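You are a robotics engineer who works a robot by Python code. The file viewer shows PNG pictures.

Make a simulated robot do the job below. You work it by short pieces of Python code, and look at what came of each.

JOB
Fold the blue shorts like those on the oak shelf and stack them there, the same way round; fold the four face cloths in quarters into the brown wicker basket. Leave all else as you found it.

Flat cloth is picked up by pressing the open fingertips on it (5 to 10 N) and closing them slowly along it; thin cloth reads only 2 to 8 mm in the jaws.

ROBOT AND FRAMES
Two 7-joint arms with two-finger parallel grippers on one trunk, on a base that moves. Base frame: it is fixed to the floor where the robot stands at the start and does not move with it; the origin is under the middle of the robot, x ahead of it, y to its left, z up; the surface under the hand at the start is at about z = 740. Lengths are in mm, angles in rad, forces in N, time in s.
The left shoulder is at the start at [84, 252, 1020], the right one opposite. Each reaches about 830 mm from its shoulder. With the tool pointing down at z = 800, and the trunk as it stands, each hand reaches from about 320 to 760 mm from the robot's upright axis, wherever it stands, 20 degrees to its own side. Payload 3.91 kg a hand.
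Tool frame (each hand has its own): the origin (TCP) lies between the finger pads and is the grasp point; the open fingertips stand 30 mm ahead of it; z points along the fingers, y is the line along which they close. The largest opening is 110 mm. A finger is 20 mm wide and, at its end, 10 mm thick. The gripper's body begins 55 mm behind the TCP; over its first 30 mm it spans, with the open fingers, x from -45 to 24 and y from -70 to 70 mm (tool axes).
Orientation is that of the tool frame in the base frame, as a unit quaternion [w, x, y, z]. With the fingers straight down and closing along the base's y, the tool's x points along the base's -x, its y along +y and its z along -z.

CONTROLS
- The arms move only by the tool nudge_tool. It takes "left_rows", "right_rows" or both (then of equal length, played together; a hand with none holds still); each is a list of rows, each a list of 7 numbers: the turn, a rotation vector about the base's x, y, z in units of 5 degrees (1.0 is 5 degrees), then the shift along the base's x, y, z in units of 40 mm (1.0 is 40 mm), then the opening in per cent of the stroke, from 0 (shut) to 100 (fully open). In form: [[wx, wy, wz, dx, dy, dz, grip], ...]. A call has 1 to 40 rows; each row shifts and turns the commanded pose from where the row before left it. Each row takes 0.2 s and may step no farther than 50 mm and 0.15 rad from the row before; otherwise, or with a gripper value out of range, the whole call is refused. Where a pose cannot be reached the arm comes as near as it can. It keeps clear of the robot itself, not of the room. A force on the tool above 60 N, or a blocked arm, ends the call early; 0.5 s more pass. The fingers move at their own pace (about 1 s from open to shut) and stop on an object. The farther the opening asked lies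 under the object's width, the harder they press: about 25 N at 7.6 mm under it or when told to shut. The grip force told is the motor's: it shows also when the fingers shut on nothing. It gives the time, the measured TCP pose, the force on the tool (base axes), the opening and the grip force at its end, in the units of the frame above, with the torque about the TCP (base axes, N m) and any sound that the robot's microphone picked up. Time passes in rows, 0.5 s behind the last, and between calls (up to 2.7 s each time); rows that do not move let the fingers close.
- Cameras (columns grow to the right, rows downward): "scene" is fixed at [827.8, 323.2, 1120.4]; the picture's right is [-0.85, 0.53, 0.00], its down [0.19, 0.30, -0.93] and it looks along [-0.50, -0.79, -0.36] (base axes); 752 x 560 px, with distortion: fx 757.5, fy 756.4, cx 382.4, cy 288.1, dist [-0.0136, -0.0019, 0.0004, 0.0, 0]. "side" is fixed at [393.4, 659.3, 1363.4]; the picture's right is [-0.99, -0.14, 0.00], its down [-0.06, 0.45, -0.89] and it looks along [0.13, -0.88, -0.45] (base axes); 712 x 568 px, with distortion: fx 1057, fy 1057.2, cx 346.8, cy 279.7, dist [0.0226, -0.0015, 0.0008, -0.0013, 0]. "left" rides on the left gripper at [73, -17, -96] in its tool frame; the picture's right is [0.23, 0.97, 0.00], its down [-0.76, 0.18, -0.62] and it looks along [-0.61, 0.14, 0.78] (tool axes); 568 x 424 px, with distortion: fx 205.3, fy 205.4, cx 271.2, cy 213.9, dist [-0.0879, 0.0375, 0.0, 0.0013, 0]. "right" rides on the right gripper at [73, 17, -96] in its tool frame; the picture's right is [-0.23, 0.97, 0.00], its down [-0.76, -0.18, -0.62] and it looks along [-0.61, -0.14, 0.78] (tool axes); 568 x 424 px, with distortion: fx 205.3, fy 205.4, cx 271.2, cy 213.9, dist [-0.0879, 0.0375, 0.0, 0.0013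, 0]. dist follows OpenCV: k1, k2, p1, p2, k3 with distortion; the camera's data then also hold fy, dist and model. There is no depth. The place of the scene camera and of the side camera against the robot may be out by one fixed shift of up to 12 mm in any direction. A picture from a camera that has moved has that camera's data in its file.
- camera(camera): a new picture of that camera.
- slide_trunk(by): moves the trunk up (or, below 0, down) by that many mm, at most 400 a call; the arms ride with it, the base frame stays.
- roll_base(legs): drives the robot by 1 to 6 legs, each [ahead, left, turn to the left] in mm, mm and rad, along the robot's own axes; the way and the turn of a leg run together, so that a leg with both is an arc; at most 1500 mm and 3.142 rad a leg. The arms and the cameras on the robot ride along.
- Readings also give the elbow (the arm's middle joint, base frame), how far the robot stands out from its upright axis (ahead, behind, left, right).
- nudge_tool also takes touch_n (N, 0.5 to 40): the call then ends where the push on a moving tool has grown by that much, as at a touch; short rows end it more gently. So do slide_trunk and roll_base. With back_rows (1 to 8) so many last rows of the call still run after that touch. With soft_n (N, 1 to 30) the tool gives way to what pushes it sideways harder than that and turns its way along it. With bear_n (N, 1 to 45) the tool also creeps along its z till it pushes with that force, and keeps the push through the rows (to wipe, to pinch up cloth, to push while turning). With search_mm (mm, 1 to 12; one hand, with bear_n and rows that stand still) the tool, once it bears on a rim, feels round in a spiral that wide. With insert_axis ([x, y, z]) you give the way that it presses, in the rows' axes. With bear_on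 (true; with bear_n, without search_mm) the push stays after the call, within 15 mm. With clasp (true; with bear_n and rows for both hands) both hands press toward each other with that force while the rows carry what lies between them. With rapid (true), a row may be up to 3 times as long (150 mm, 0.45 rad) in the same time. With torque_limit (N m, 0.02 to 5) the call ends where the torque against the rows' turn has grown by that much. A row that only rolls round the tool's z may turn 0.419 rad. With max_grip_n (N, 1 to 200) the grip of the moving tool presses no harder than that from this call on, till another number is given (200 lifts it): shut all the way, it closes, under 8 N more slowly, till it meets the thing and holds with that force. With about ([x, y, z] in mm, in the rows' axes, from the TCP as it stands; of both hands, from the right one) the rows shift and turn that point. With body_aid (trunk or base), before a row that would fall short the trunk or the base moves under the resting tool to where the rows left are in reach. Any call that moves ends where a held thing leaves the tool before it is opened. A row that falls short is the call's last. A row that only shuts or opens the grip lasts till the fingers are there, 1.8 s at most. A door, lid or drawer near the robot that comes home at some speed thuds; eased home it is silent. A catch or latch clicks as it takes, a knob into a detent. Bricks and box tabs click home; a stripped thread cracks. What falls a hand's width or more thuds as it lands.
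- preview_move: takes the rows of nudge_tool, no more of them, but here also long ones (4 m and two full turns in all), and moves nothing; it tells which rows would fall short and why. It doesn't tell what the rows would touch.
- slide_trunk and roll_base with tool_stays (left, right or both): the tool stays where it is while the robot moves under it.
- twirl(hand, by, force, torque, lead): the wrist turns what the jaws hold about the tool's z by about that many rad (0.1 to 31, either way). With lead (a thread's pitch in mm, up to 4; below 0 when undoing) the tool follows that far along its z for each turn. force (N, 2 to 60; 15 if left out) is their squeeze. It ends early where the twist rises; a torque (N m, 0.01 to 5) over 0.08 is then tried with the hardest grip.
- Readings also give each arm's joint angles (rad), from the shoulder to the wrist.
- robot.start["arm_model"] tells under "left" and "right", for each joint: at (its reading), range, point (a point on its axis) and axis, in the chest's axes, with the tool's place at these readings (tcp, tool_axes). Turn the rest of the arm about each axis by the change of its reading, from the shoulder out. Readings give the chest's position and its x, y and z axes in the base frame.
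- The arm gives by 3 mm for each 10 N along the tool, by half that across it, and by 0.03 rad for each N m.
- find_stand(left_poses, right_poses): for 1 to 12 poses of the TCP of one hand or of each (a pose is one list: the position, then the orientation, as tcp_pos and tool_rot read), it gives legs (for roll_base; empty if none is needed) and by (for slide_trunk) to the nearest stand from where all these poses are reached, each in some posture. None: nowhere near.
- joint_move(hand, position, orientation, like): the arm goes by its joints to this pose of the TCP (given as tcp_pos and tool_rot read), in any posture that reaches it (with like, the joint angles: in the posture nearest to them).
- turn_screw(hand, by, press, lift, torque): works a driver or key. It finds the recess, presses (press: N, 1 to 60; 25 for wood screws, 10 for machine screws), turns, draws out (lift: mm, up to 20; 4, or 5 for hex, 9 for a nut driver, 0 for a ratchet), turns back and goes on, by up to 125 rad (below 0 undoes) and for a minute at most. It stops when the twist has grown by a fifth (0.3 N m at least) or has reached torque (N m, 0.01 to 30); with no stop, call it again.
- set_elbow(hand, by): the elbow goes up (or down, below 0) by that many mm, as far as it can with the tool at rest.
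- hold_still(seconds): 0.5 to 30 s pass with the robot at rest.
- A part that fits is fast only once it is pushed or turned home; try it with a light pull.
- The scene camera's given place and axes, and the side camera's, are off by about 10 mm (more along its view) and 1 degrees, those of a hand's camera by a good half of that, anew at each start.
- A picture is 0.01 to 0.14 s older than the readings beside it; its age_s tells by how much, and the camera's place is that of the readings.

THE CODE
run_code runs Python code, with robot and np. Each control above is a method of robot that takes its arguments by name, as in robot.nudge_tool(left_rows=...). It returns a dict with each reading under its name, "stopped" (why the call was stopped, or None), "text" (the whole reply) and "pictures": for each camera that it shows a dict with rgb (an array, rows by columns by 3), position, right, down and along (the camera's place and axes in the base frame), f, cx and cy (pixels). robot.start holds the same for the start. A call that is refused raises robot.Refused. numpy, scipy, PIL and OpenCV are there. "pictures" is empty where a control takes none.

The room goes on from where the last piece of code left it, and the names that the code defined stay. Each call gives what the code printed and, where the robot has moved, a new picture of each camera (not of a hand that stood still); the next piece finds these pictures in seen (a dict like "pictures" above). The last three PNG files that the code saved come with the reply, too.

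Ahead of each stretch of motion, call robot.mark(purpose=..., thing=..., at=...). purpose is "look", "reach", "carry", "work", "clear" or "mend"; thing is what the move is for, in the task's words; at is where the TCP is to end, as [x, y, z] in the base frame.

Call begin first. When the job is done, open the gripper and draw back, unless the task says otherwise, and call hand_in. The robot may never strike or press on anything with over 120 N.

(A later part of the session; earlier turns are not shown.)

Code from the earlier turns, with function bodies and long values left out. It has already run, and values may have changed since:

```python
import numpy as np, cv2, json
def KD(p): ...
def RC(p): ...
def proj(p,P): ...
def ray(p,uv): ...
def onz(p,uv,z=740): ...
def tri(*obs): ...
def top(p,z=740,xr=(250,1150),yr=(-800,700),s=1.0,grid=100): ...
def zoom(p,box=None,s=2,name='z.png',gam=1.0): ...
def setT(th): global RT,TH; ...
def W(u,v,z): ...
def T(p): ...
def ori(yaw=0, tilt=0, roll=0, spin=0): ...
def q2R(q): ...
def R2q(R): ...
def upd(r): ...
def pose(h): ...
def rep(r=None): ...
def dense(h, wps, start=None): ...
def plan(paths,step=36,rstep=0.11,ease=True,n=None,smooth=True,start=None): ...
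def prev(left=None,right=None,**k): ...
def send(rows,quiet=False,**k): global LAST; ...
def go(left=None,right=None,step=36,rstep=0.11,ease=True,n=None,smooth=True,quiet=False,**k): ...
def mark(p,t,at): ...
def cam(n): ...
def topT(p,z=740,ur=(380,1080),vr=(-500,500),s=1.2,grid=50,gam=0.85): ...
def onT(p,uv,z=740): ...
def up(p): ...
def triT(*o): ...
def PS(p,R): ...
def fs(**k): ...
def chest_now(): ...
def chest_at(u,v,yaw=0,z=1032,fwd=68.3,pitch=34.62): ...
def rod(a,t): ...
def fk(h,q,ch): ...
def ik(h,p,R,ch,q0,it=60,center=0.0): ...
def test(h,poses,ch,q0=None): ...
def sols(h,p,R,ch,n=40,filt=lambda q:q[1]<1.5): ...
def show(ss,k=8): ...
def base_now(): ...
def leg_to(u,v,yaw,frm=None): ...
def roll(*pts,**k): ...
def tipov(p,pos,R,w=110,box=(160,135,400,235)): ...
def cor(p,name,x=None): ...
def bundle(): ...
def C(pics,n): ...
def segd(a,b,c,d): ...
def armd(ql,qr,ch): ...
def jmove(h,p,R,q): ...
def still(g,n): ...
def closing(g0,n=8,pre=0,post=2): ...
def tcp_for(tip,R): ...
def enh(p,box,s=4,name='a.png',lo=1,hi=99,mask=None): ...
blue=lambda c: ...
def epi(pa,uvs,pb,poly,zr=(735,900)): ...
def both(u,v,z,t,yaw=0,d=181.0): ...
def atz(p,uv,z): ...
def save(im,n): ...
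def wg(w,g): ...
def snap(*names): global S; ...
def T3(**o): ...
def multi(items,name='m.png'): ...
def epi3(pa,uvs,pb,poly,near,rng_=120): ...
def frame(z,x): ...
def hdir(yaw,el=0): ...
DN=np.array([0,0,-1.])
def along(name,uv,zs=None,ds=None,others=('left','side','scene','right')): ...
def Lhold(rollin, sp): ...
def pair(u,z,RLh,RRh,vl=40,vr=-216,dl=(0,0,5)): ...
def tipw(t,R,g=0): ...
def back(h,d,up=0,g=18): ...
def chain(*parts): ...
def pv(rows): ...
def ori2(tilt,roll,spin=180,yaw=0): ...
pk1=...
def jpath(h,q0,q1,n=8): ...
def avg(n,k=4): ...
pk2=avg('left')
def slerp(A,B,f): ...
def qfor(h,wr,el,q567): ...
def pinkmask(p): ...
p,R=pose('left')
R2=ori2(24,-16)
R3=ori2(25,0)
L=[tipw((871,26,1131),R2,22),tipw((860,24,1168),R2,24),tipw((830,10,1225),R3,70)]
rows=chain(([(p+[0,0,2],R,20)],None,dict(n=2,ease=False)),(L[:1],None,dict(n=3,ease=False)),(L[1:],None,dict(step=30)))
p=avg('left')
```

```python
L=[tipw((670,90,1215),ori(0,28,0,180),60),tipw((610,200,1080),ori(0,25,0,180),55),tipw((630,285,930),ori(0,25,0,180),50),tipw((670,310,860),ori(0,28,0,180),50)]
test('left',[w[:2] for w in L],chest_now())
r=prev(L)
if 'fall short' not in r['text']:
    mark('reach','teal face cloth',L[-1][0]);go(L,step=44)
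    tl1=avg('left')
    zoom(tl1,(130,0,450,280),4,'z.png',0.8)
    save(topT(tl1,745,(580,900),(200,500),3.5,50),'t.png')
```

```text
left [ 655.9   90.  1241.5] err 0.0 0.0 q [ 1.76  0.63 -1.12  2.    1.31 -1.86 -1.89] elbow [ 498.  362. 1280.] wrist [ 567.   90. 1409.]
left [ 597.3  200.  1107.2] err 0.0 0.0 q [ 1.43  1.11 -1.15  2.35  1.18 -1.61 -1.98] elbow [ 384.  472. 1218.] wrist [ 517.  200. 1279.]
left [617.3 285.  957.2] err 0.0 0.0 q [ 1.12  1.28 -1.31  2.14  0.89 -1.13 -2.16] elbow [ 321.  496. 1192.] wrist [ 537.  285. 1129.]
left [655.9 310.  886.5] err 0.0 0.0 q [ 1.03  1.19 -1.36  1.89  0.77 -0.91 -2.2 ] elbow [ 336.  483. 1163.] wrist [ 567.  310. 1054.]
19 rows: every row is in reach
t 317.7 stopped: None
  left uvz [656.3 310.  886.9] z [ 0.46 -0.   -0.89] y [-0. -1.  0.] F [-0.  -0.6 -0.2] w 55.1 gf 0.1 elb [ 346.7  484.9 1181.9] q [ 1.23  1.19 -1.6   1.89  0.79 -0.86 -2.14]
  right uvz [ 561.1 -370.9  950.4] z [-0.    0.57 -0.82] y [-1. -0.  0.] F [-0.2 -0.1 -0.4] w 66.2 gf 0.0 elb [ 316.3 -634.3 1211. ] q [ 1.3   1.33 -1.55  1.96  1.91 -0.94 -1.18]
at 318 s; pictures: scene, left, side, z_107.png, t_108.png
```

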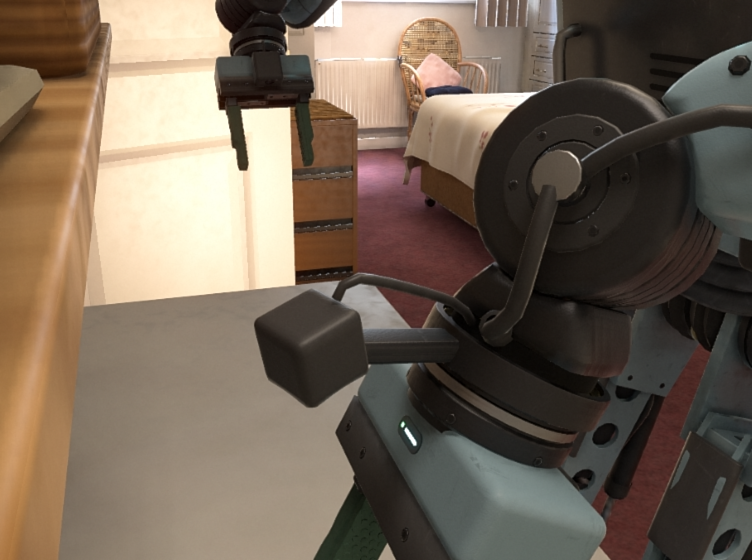

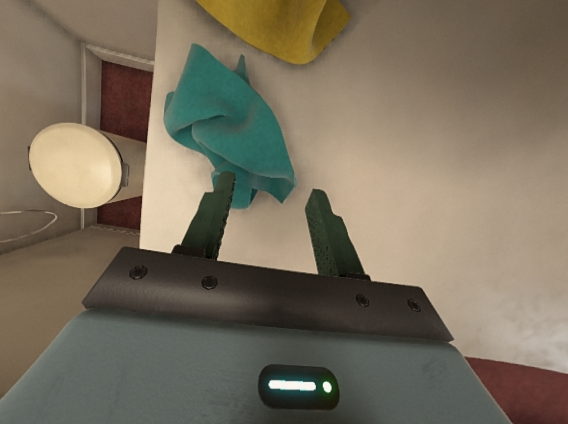

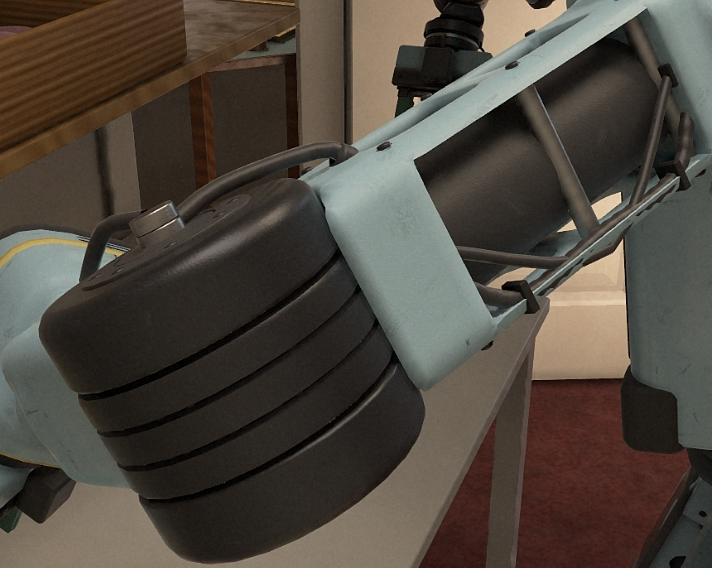

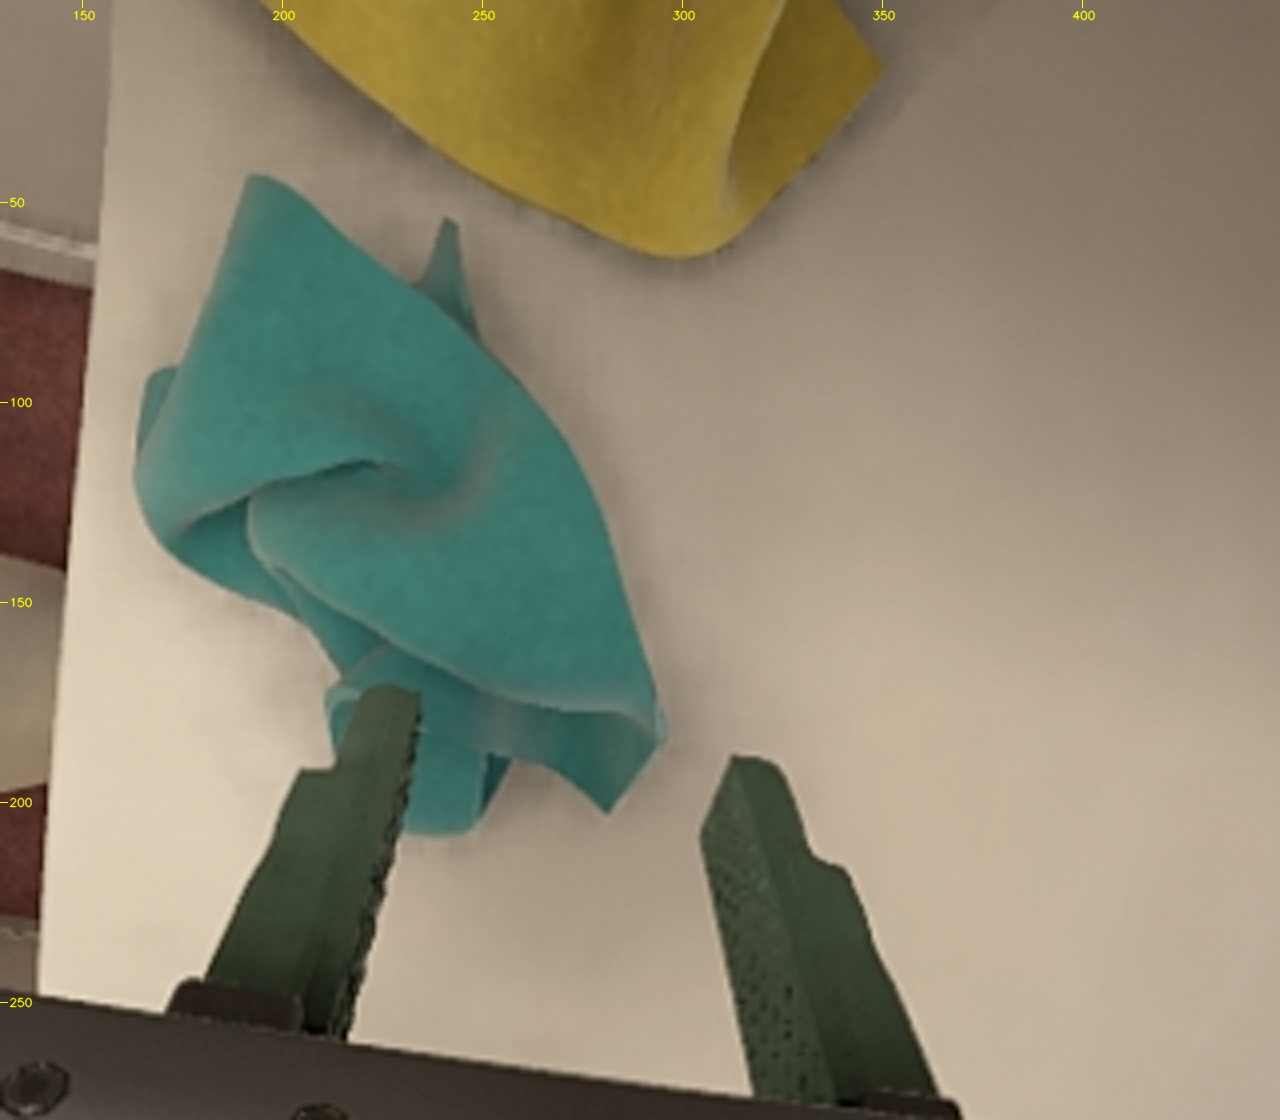

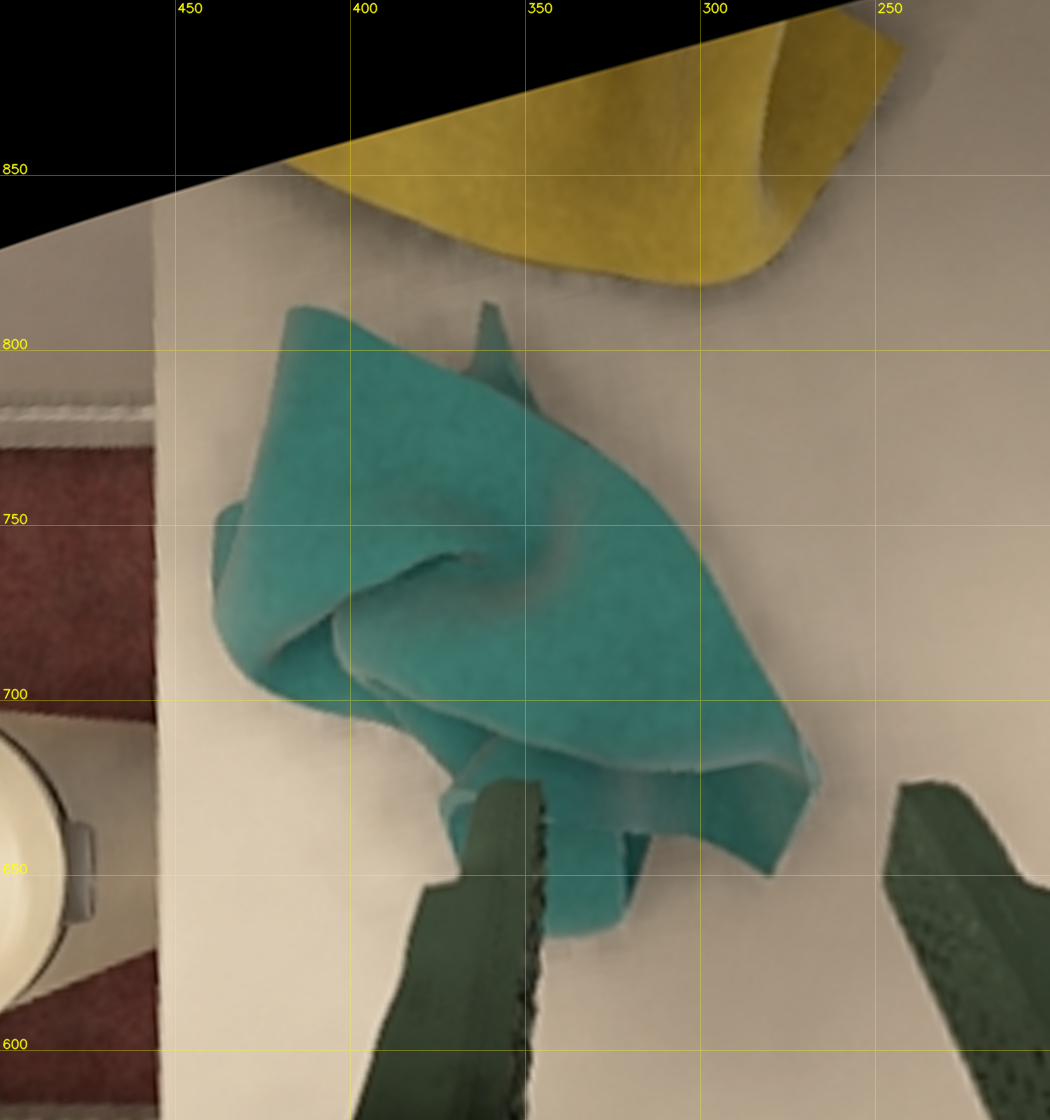

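```python
print(triT((pk1,(334,88)),(tl1,(281.5,202.5))))
A=(650,280,745)
print('right edge');epi3(pk1,[(341,76),(348,66),(355,55),(359,40),(361,20)],tl1,[(282,202),(289,192),(295,183),(293,172),(287,150),(280,128),(270,108)],A,60)
print('left edge');epi3(pk1,[(328,81),(321,75),(315,68),(311,55),(305,44),(295,30),(285,24)],tl1,[(282,202),(275,196),(266,190),(255,188),(240,184),(225,176),(212,173)],A,60)
print('overhang');epi3(pk1,[(345,46),(335,41),(322,32),(310,18)],tl1,[(293,183),(285,177),(270,177),(255,174),(240,168),(225,160),(205,146)],A,80)
enh(tl1,(200,150,310,220),9,'a.png',mask=lambda c:c[...,1]>1.45*c[...,0])
zoom(pk2,(330,0,500,180),5,'b.png',0.7)
```

```text
(array([650.4, 280.9, 745.1]), [0.8, 0.8])
right edge
(341, 76) [685.5 261.  698.6] 0.8
(348, 66) [660.4 285.3 786.7] 0.0
(355, 55) [680.9 274.6 769.9] 0.0
(359, 40) [686.5 280.7 786.6] 0.0
(361, 20) [696.5 288.1 797.2] 0.1
left edge
(328, 81) [657.5 290.8 742.6] 0.1
(321, 75) [662.  301.5 742.4] 0.1
(315, 68) [663.2 313.4 753.5] 0.1
(311, 55) [665.1 325.7 776.2] 0.1
(305, 44) [667.1 336.6 789.3] 0.1
(295, 30) [671.9 350.2 797.7] 0.1
(285, 24) [672.8 360.9 800.2] 0.1
overhang
(345, 46) [682.3 291.1 777.5] 0.0
(335, 41) [679.6 305.6 785.6] 0.1
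(322, 32) [679.9 322.7 792.5] 0.1
(310, 18) [683.1 338.7 800.8] 0.1
at 318 s; pictures: a_109.png, b_110.png
```

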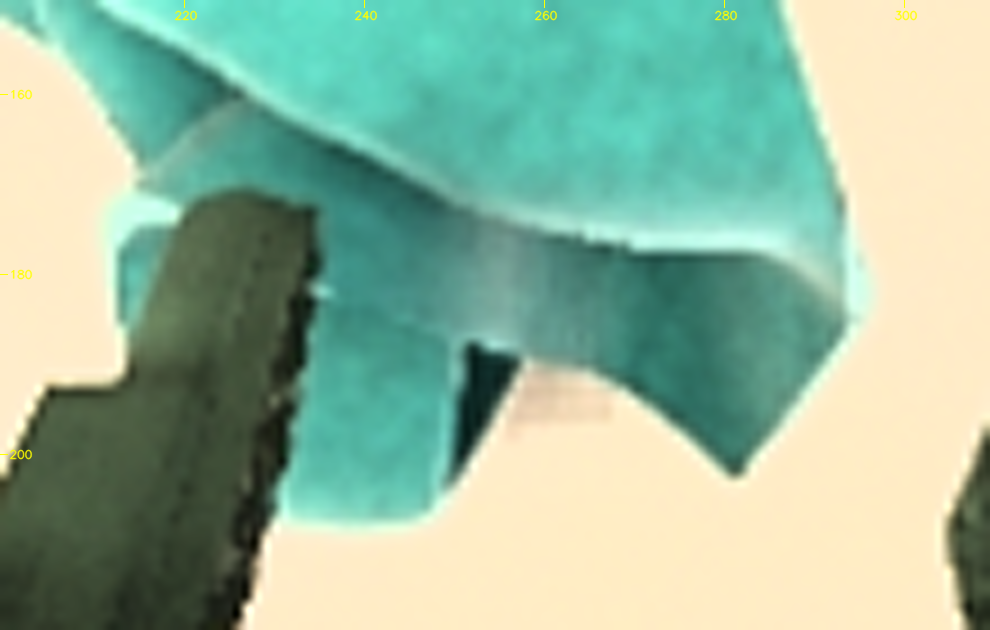

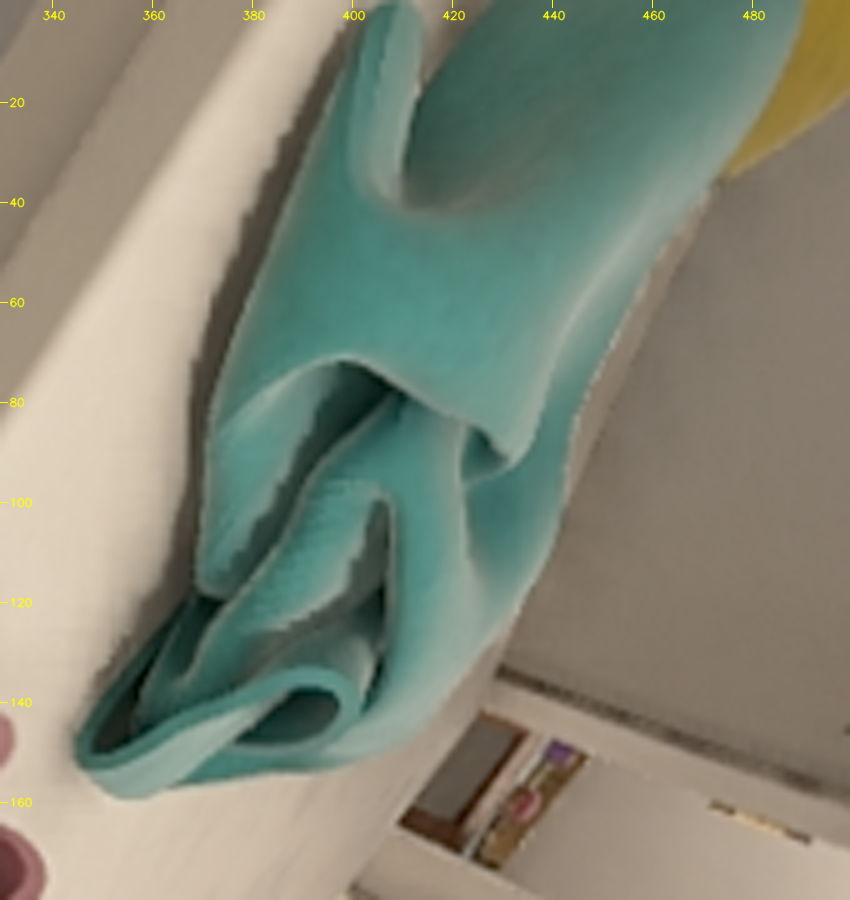

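```python
Rg=ori(8,28,0,180)
L=[tipw((650,276,790),Rg,30),tipw((665,277,755),Rg,28)]
mark('reach','teal face cloth',L[-1][0])
r=prev(L,step=28)
if 'fall short' not in r['text']:
    go(L,step=28)
    tl2=avg('left',2);zoom(tl2,(180,90,360,260),6,'z.png',0.7)
```

```text
6 rows: every row is in reach
t 319.4 stopped: None
  left uvz [650.2 275.  782.1] z [ 0.47  0.07 -0.88] y [ 0.14 -0.99 -0.  ] F [ 0.2 -0.7 -0.3] w 30.1 gf 0.0 elb [ 377.1  444.2 1118. ] q [ 1.03  0.97 -1.61  1.7   0.49 -0.85 -1.79]
  right uvz [ 561.  -370.9  950.3] z [-0.    0.57 -0.82] y [-1.  0.  0.] F [ 0.   0.  -0.4] w 66.2 gf 0.0 elb [ 316.3 -634.3 1211. ] q [ 1.3   1.33 -1.55  1.96  1.91 -0.94 -1.18]
at 319 s; pictures: scene, left, side, z_111.png
```

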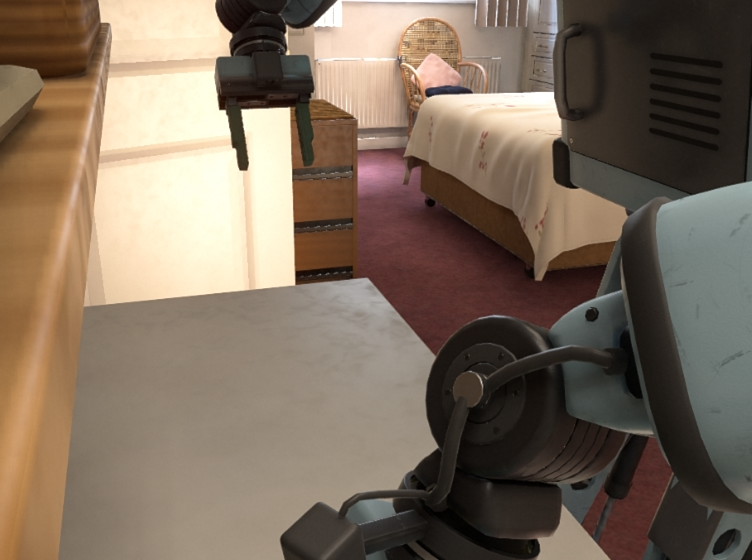

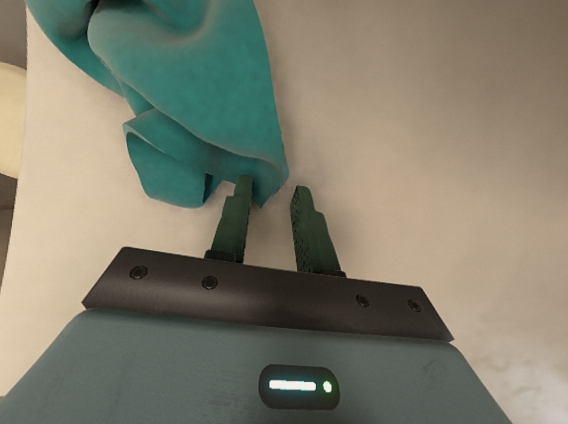

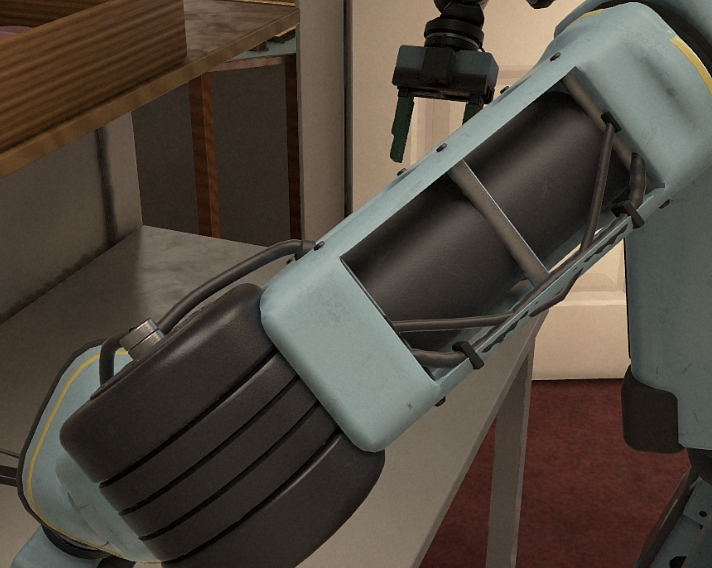

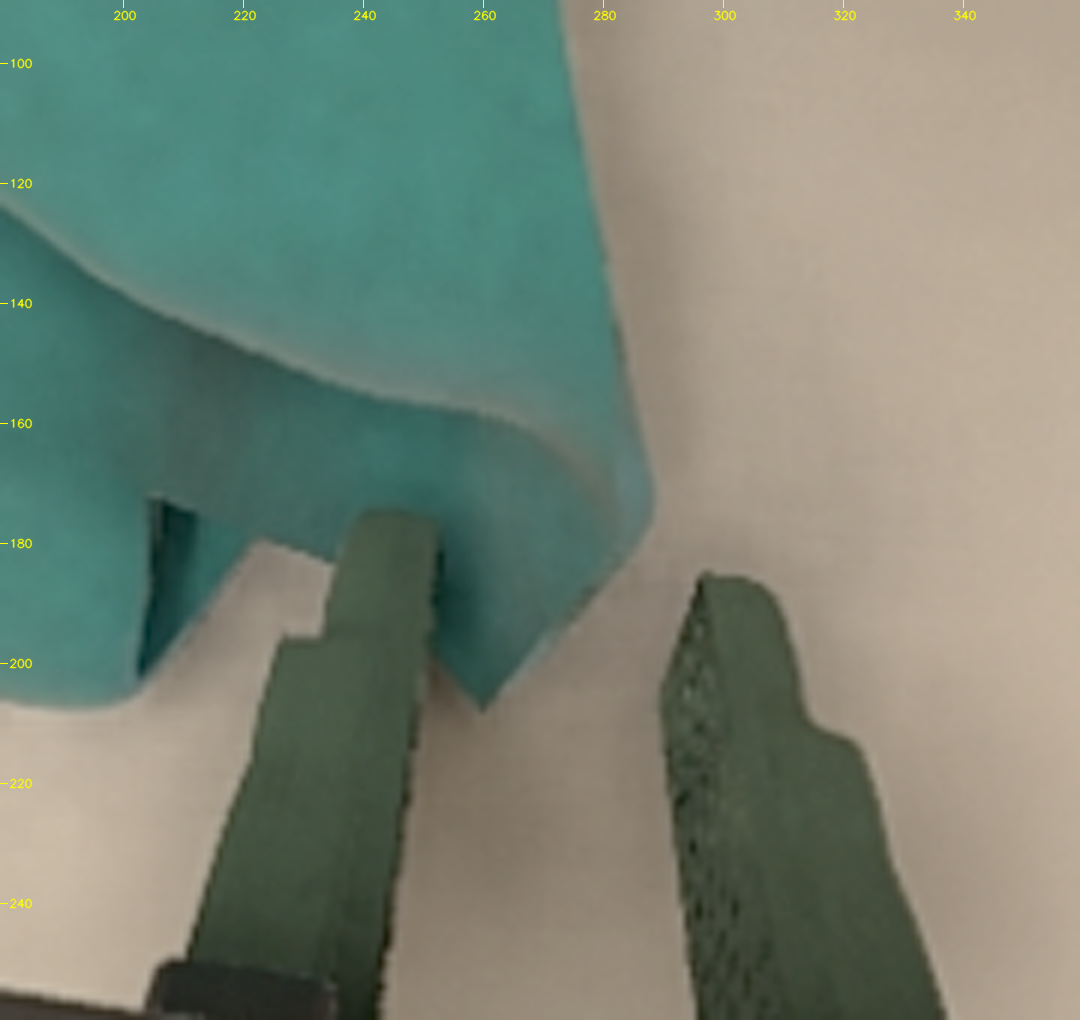

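```python
dy=-Rg.apply([0,1,0])*11/4/40
rows=still(28,2)+[[0,0,0,float(dy[0]),float(dy[1]),0.,float(g)] for g in(21,14,7,0)]+still(0,2)
send({'left_rows':rows},bear_n=3)
tl3=avg('left',2);zoom(tl3,(180,90,360,260),6,'z.png',0.7)
```

```text
t 321.5 stopped: None
  left uvz [651.8 285.8 777.4] z [ 0.47  0.07 -0.88] y [ 0.14 -0.99 -0.  ] F [-0.2  0.   1.3] w 2.8 gf 25.1 elb [ 375.8  445.8 1118. ] q [ 1.02  0.98 -1.61  1.68  0.49 -0.82 -1.8 ]
  right uvz [ 561.  -370.9  950.1] z [-0.    0.57 -0.82] y [-1.  0.  0.] F [ 0.1  0.  -0.4] w 66.2 gf 0.1 elb [ 316.3 -634.3 1211. ] q [ 1.3   1.33 -1.55  1.96  1.91 -0.94 -1.18]
at 322 s; pictures: scene, left, side, z_112.png
```

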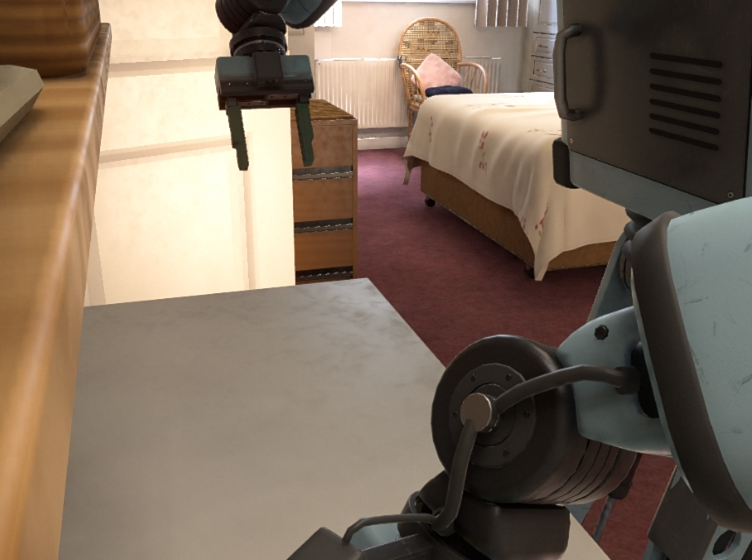

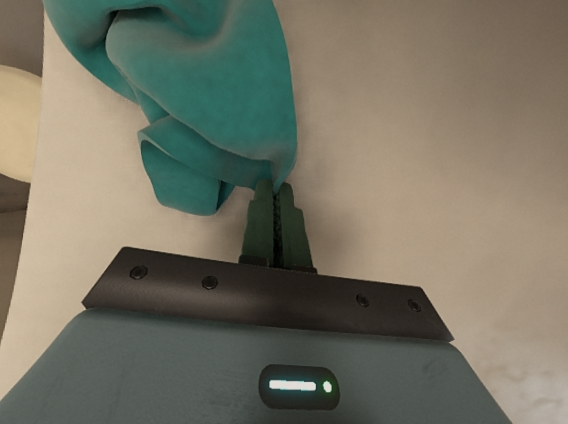

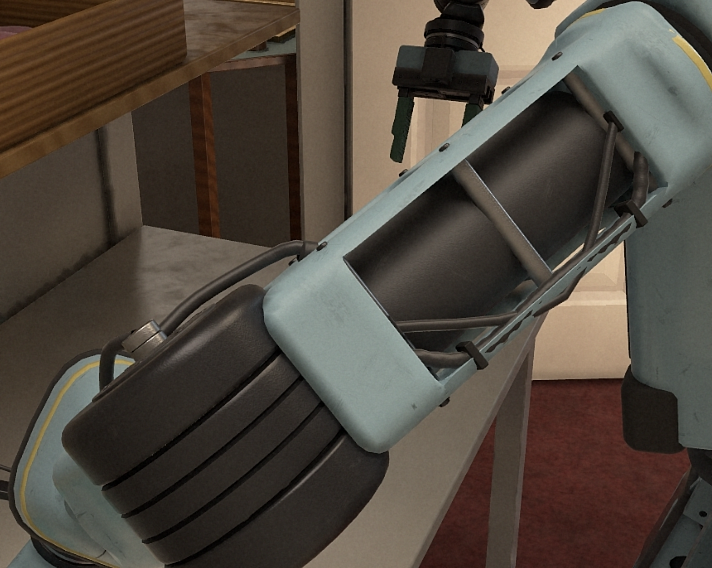

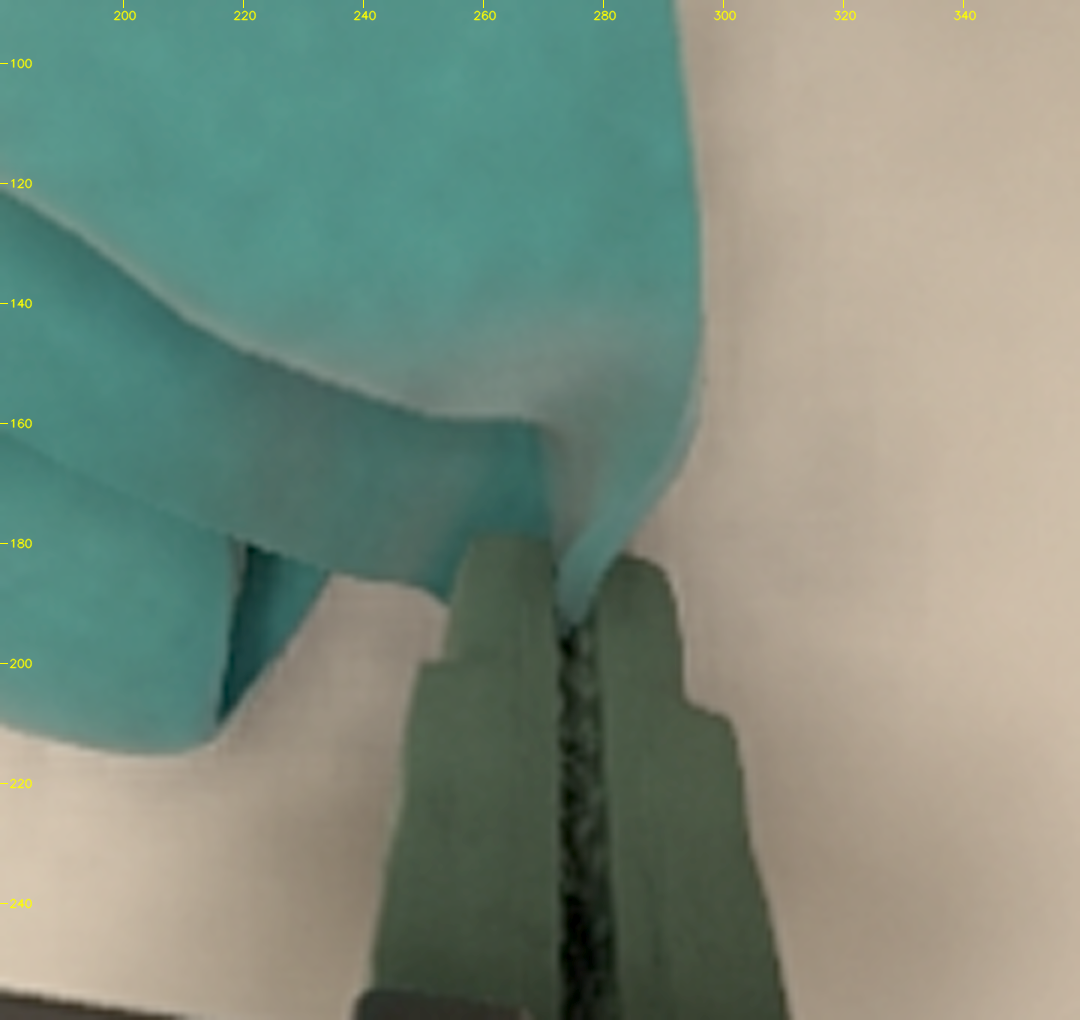

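```python
p,R=pose('left');Rh=ori(0,0,-18,90)
L=[tipw((655,283,785),R),tipw((605,250,900),slerp(R,Rh,0.25)),tipw((585,170,1050),slerp(R,Rh,0.6)),tipw((588,85,1120),slerp(R,Rh,0.9)),tipw((590,30,1105),Rh),tipw((590,15,1076),Rh)]
r=prev(L,step=34)
if 'fall short' not in r['text']:
    mark('carry','teal face cloth',L[-1][0]);go(L,step=34)
    print(T(pose('left')[0]))
```

```text
18 rows: every row is in reach
t 325.6 stopped: None
  left uvz [ 590.    24.1 1104. ] z [ 0.   -0.31 -0.95] y [ 1. -0.  0.] F [-0.5  0.3  0.5] w 2.8 gf 24.6 elb [ 493.6  363.  1198. ] q [ 1.49  0.64 -1.19  2.03  1.57 -1.56 -0.22]
  right uvz [ 561.2 -370.7  950.4] z [-0.    0.57 -0.82] y [-1. -0.  0.] F [-0.2 -0.1 -0.1] w 66.2 gf 0.1 elb [ 316.3 -634.3 1211. ] q [ 1.31  1.33 -1.55  1.96  1.91 -0.94 -1.18]
[ 590.    24.1 1104. ]
at 326 s; pictures: scene, left, side
```

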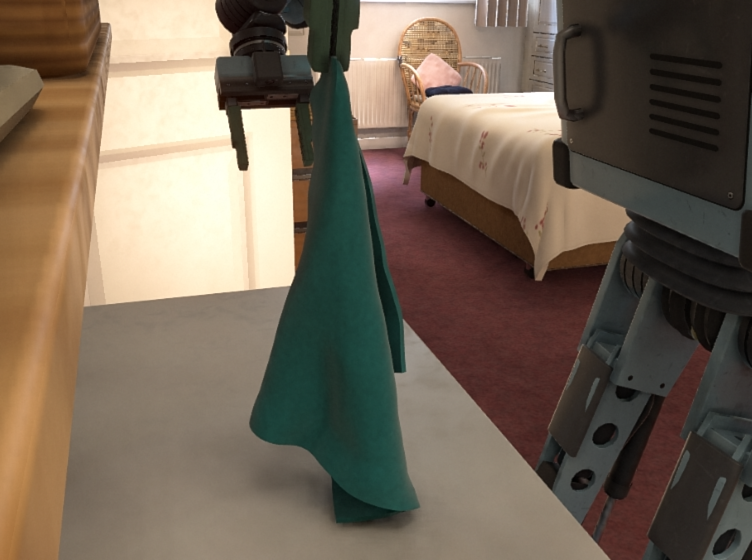

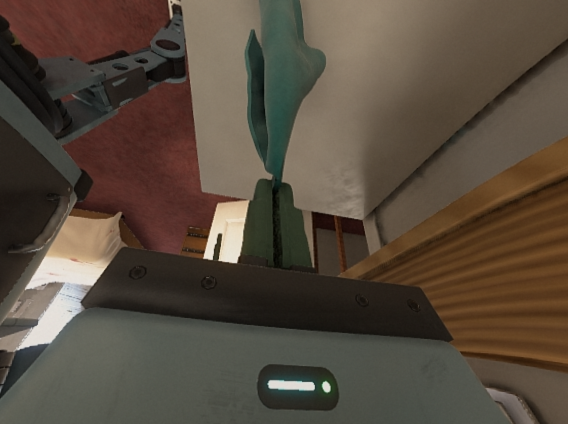

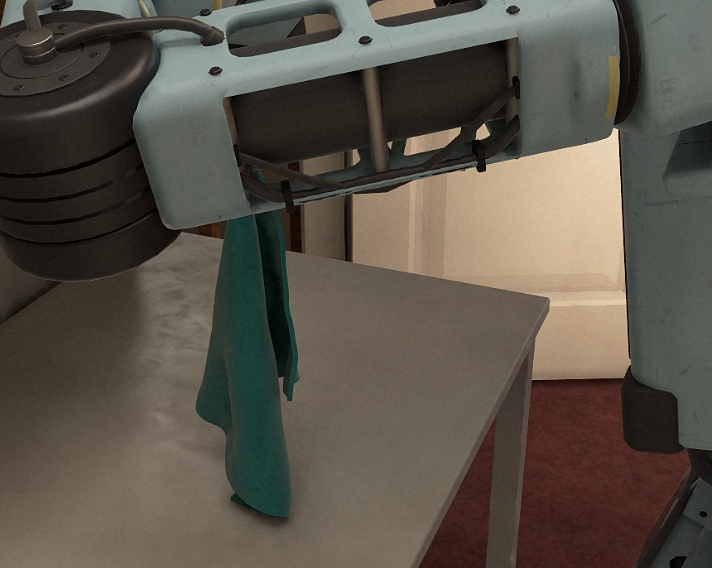

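```python
snap()
multi([('scene',(230,40,440,540),2.6,0.6),('side',(180,190,330,530),3.6,0.55)],'m.png')
multi([('left',(220,0,340,200),5.5,0.6),('right',(220,130,350,270),7,0.6)],'m2.png')
```

```text
at 330 s; pictures: m_113.png, m2_114.png
```

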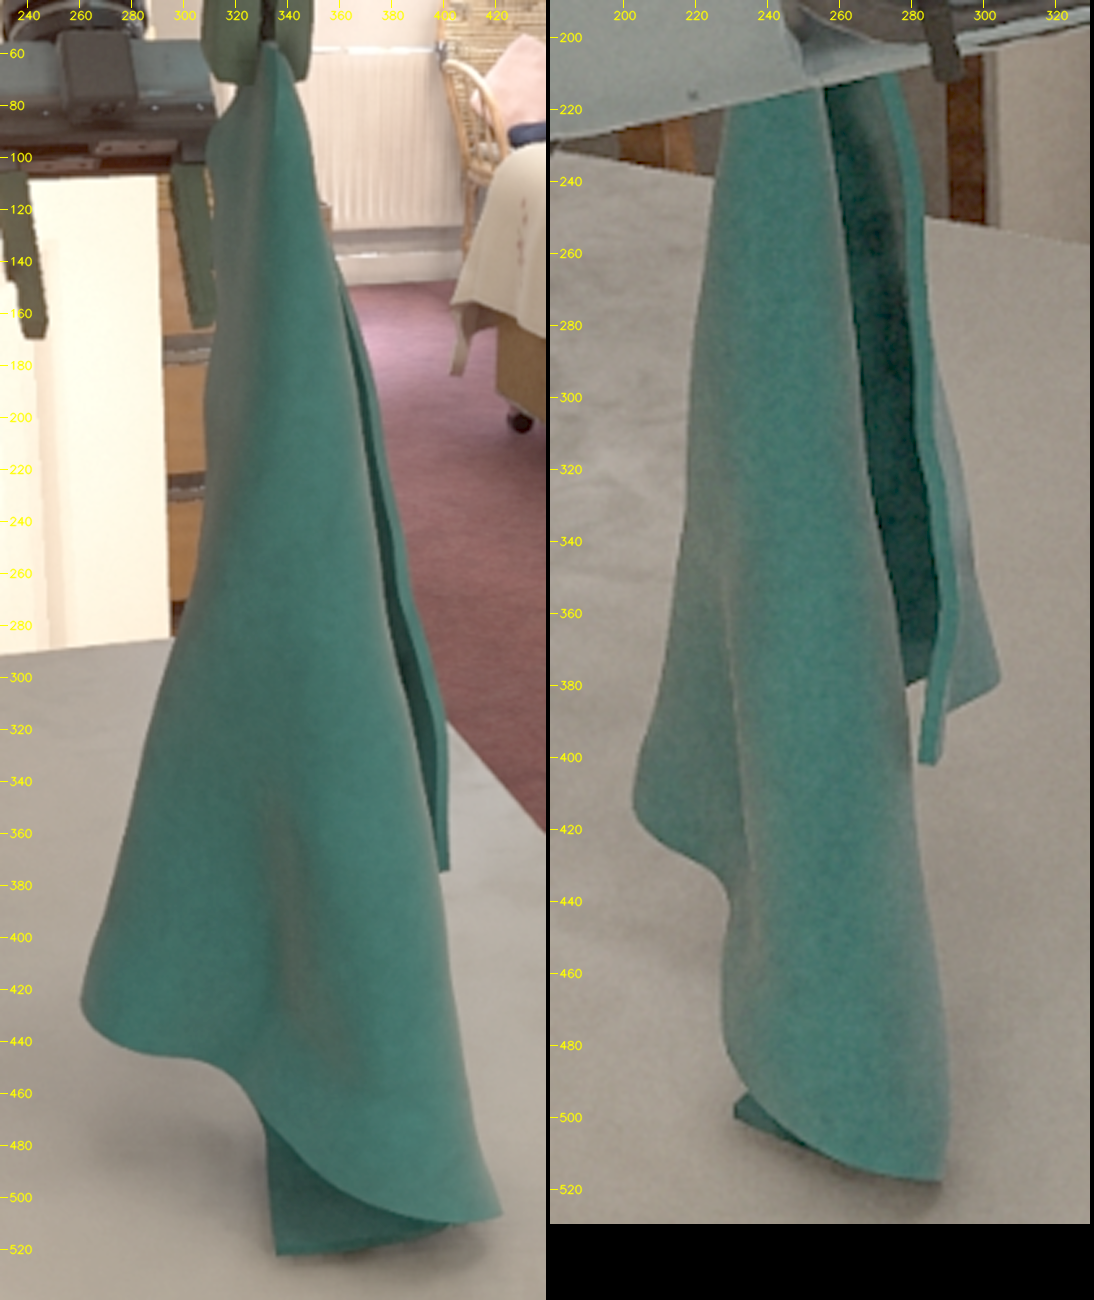

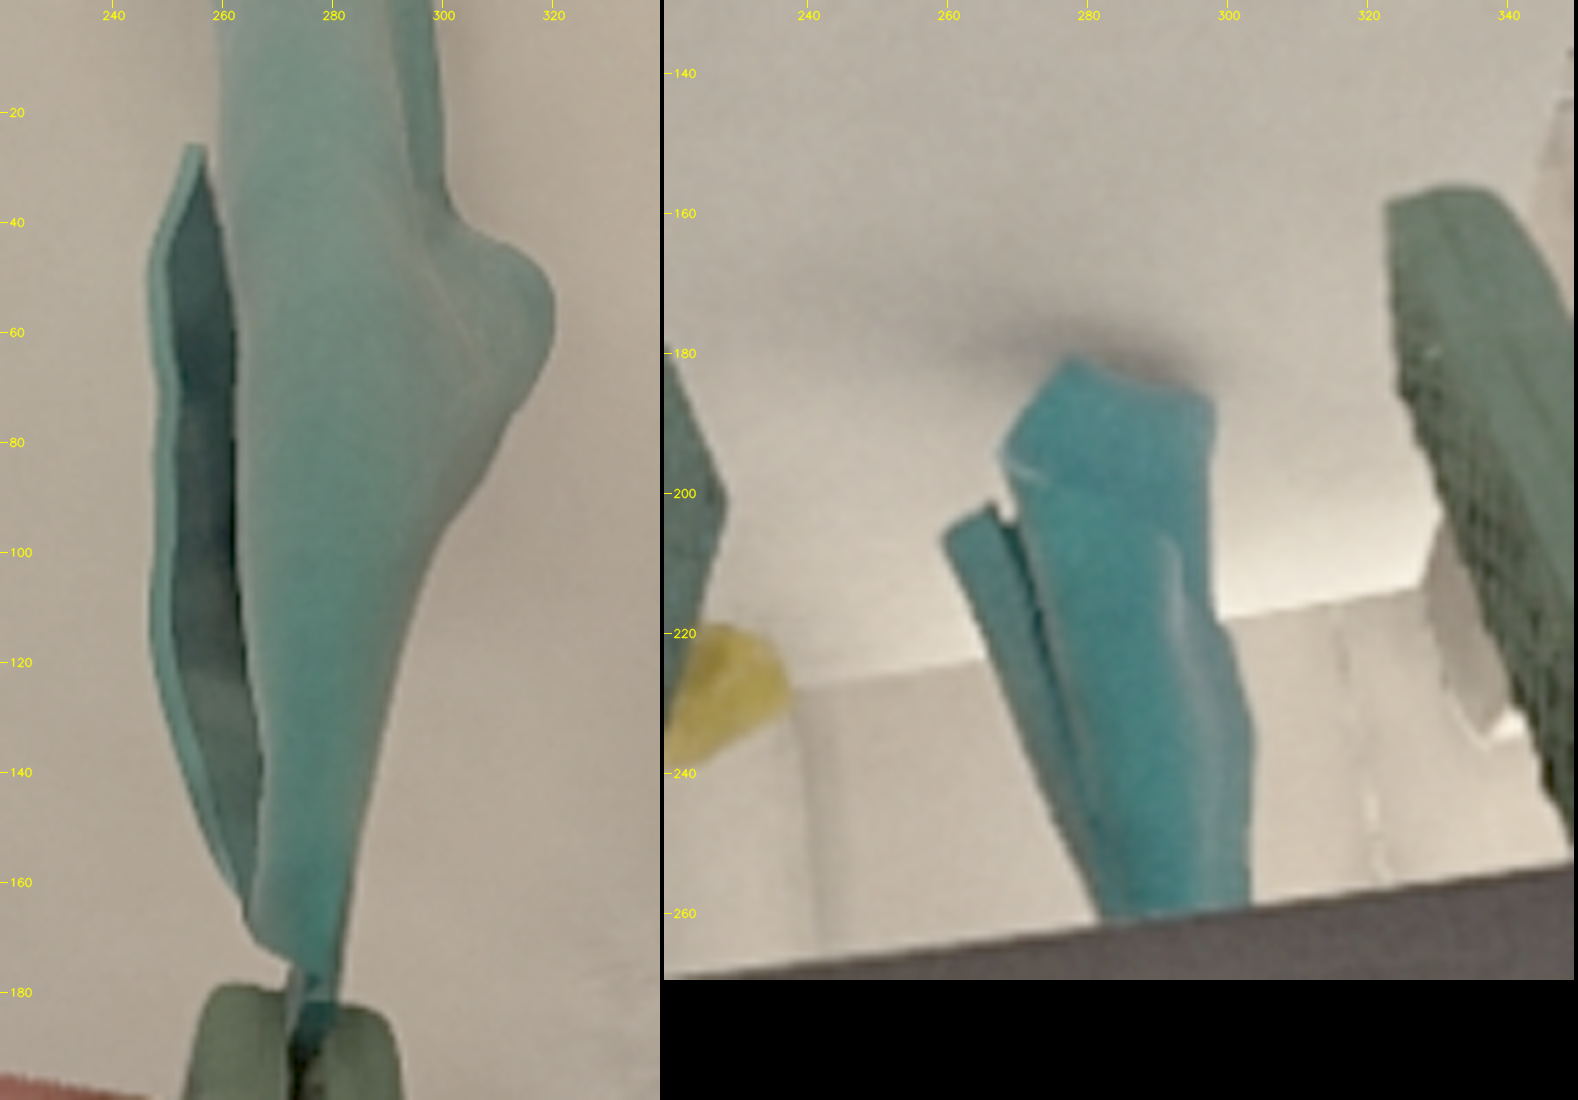

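```python
B=T3(scene=(400,374),side=(284,402),left=(255,26))
T3(side=(304,378),right=(294,199));T3(scene=(336,522),side=(231,499),right=(278,181));T3(scene=(262,428),side=(203,415),left=(320,55))
ctr=np.array([590,15]);a=np.radians(140);Rz=np.array([[np.cos(a),-np.sin(a)],[np.sin(a),np.cos(a)]]);print(Rz@(B[:2]-ctr)+[600,45])
L=[tipw((593,25,1080),ori(47,0,-18,90)),tipw((597,35,1080),ori(94,0,-18,90)),tipw((600,45,1076),ori(140,0,-18,90))]
test('left',[w[:2] for w in L],chest_now())
Rr0=frame(hdir(60,-18),DN);p,R=pose('right')
Rr=[tipw((540,-290,905),slerp(R,Rr0,0.35),55),tipw((520,-195,872),slerp(R,Rr0,0.8),48),tipw((530,-105,852),Rr0,40)]
test('right',[w[:2] for w in Rr],chest_now())
r=prev(L,Rr,rstep=0.11)
```

```text
[548.4  54.7 855.5] [0.8, 1.0, 0.9]
[564.7 -34.4 818.9] [7.6, 7.6]
[600.7  48.6 726.2] [5.2, 9.8, 6.7]
[645.6  30.4 806.7] [5.0, 4.6, 0.5]
[606.34878073 -12.15192895]
left [ 586.2   31.3 1108.5] err 0.0 0.0 q [ 1.52  0.65 -1.23  2.19  1.35 -1.61  0.72] elbow [ 495.  365. 1206.] wrist [ 543.   71. 1289.]
left [ 587.8   34.4 1108.5] err 0.0 0.0 q [ 1.55  0.52 -1.27  2.18  1.24 -1.86  1.61] elbow [ 515.  328. 1209.] wrist [ 529.   30. 1289.]
left [ 594.    37.9 1104.5] err 0.0 0.0 q [ 1.69  0.43 -1.43  2.02  1.38 -1.94  2.41] elbow [ 531.  298. 1245.] wrist [ 556.   -7. 1285.]
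right [ 535.3 -311.7  925.2] err 0.0 0.0 q [ 1.15  1.34 -1.6   2.09  1.95 -0.51 -1.16] elbow [ 305. -635. 1196.] wrist [ 506. -449. 1053.]
right [ 508.6 -219.6  884.9] err 0.0 0.0 q [ 0.71  1.16 -1.46  2.12  1.91  0.   -1.2 ] elbow [ 306. -610. 1118.] wrist [ 437. -375.  966.]
right [ 515.7 -129.7  861.3] err 0.0 0.0 q [ 0.84  0.86 -1.72  2.01  1.98  0.35 -1.23] elbow [ 365. -552. 1066.] wrist [ 425. -286.  920.]
24 rows: every row is in reach
at 330 s; pictures: scene, side
```

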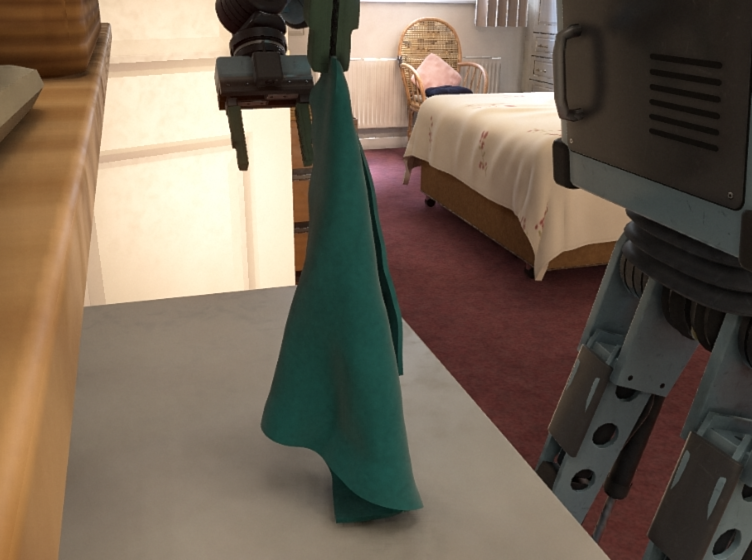

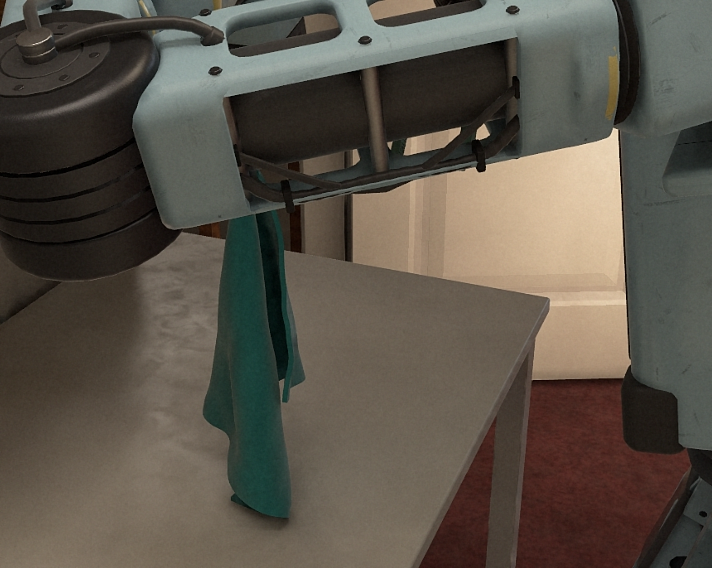

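```python
mark('reach','teal face cloth',Rr[-1][0]);go(L,Rr,rstep=0.11)
```

```text
t 334.9 stopped: None
  left uvz [ 593.9   38.2 1104.6] z [ 0.2   0.23 -0.95] y [-0.77  0.64 -0.  ] F [-0.3  0.5 -0.5] w 2.8 gf 24.9 elb [ 526.8  300.5 1300. ] q [ 1.88  0.44 -1.64  2.02  1.49 -1.75  2.43]
  right uvz [ 515.6 -129.6  861.4] z [ 0.48  0.82 -0.31] y [-0.87  0.5  -0.  ] F [-0.3  0.2 -0.1] w 44.2 gf 0.0 elb [ 341.8 -553.1 1051.1] q [ 0.7   0.87 -1.56  2.01  2.07  0.27 -1.38]
at 335 s; pictures: scene, right, left, side
```

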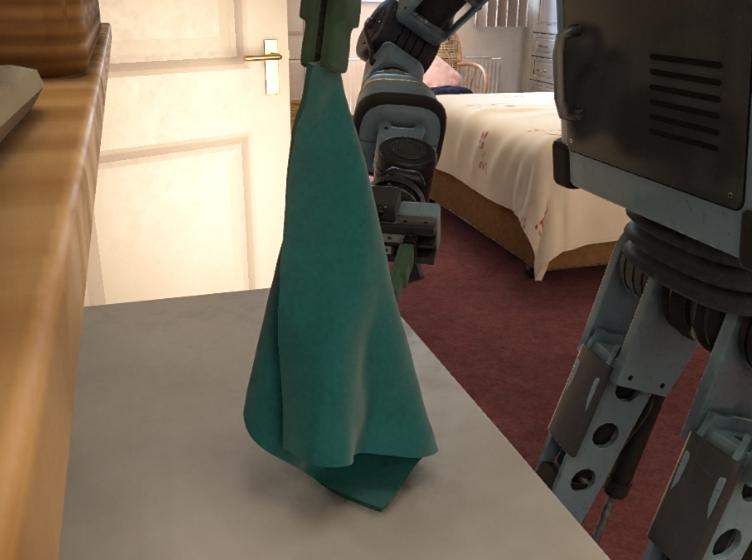

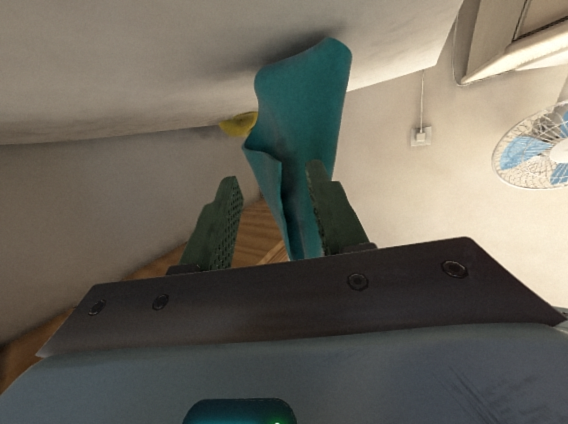

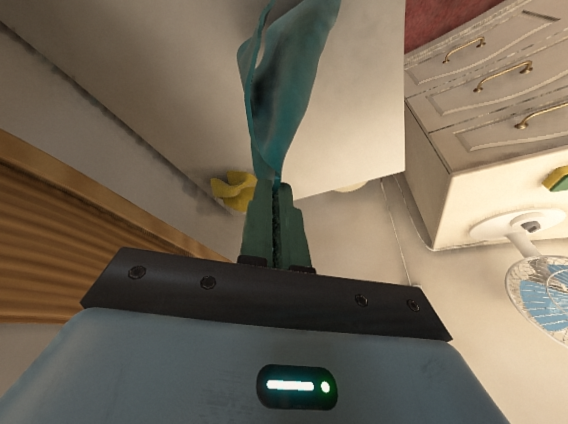

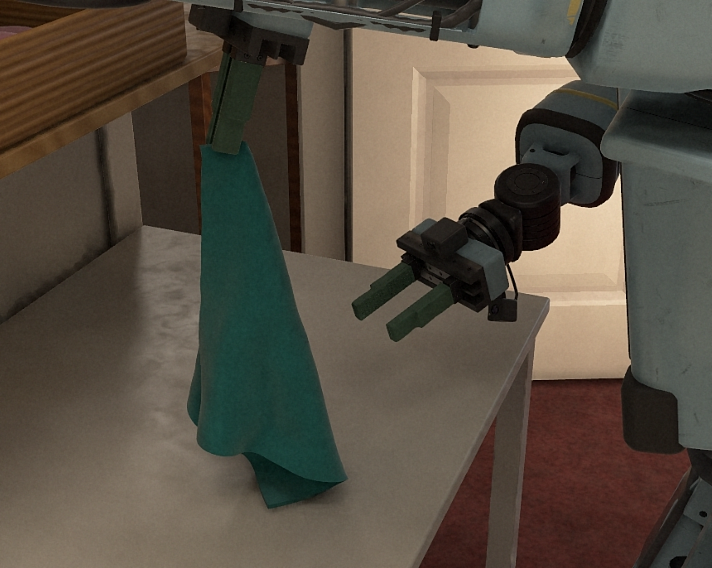

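```python
snap()
multi([('left',(200,0,360,200),4.5,0.6),('right',(180,30,360,270),4,0.6)],'m2.png')
```

```text
at 335 s; pictures: m2_115.png
```

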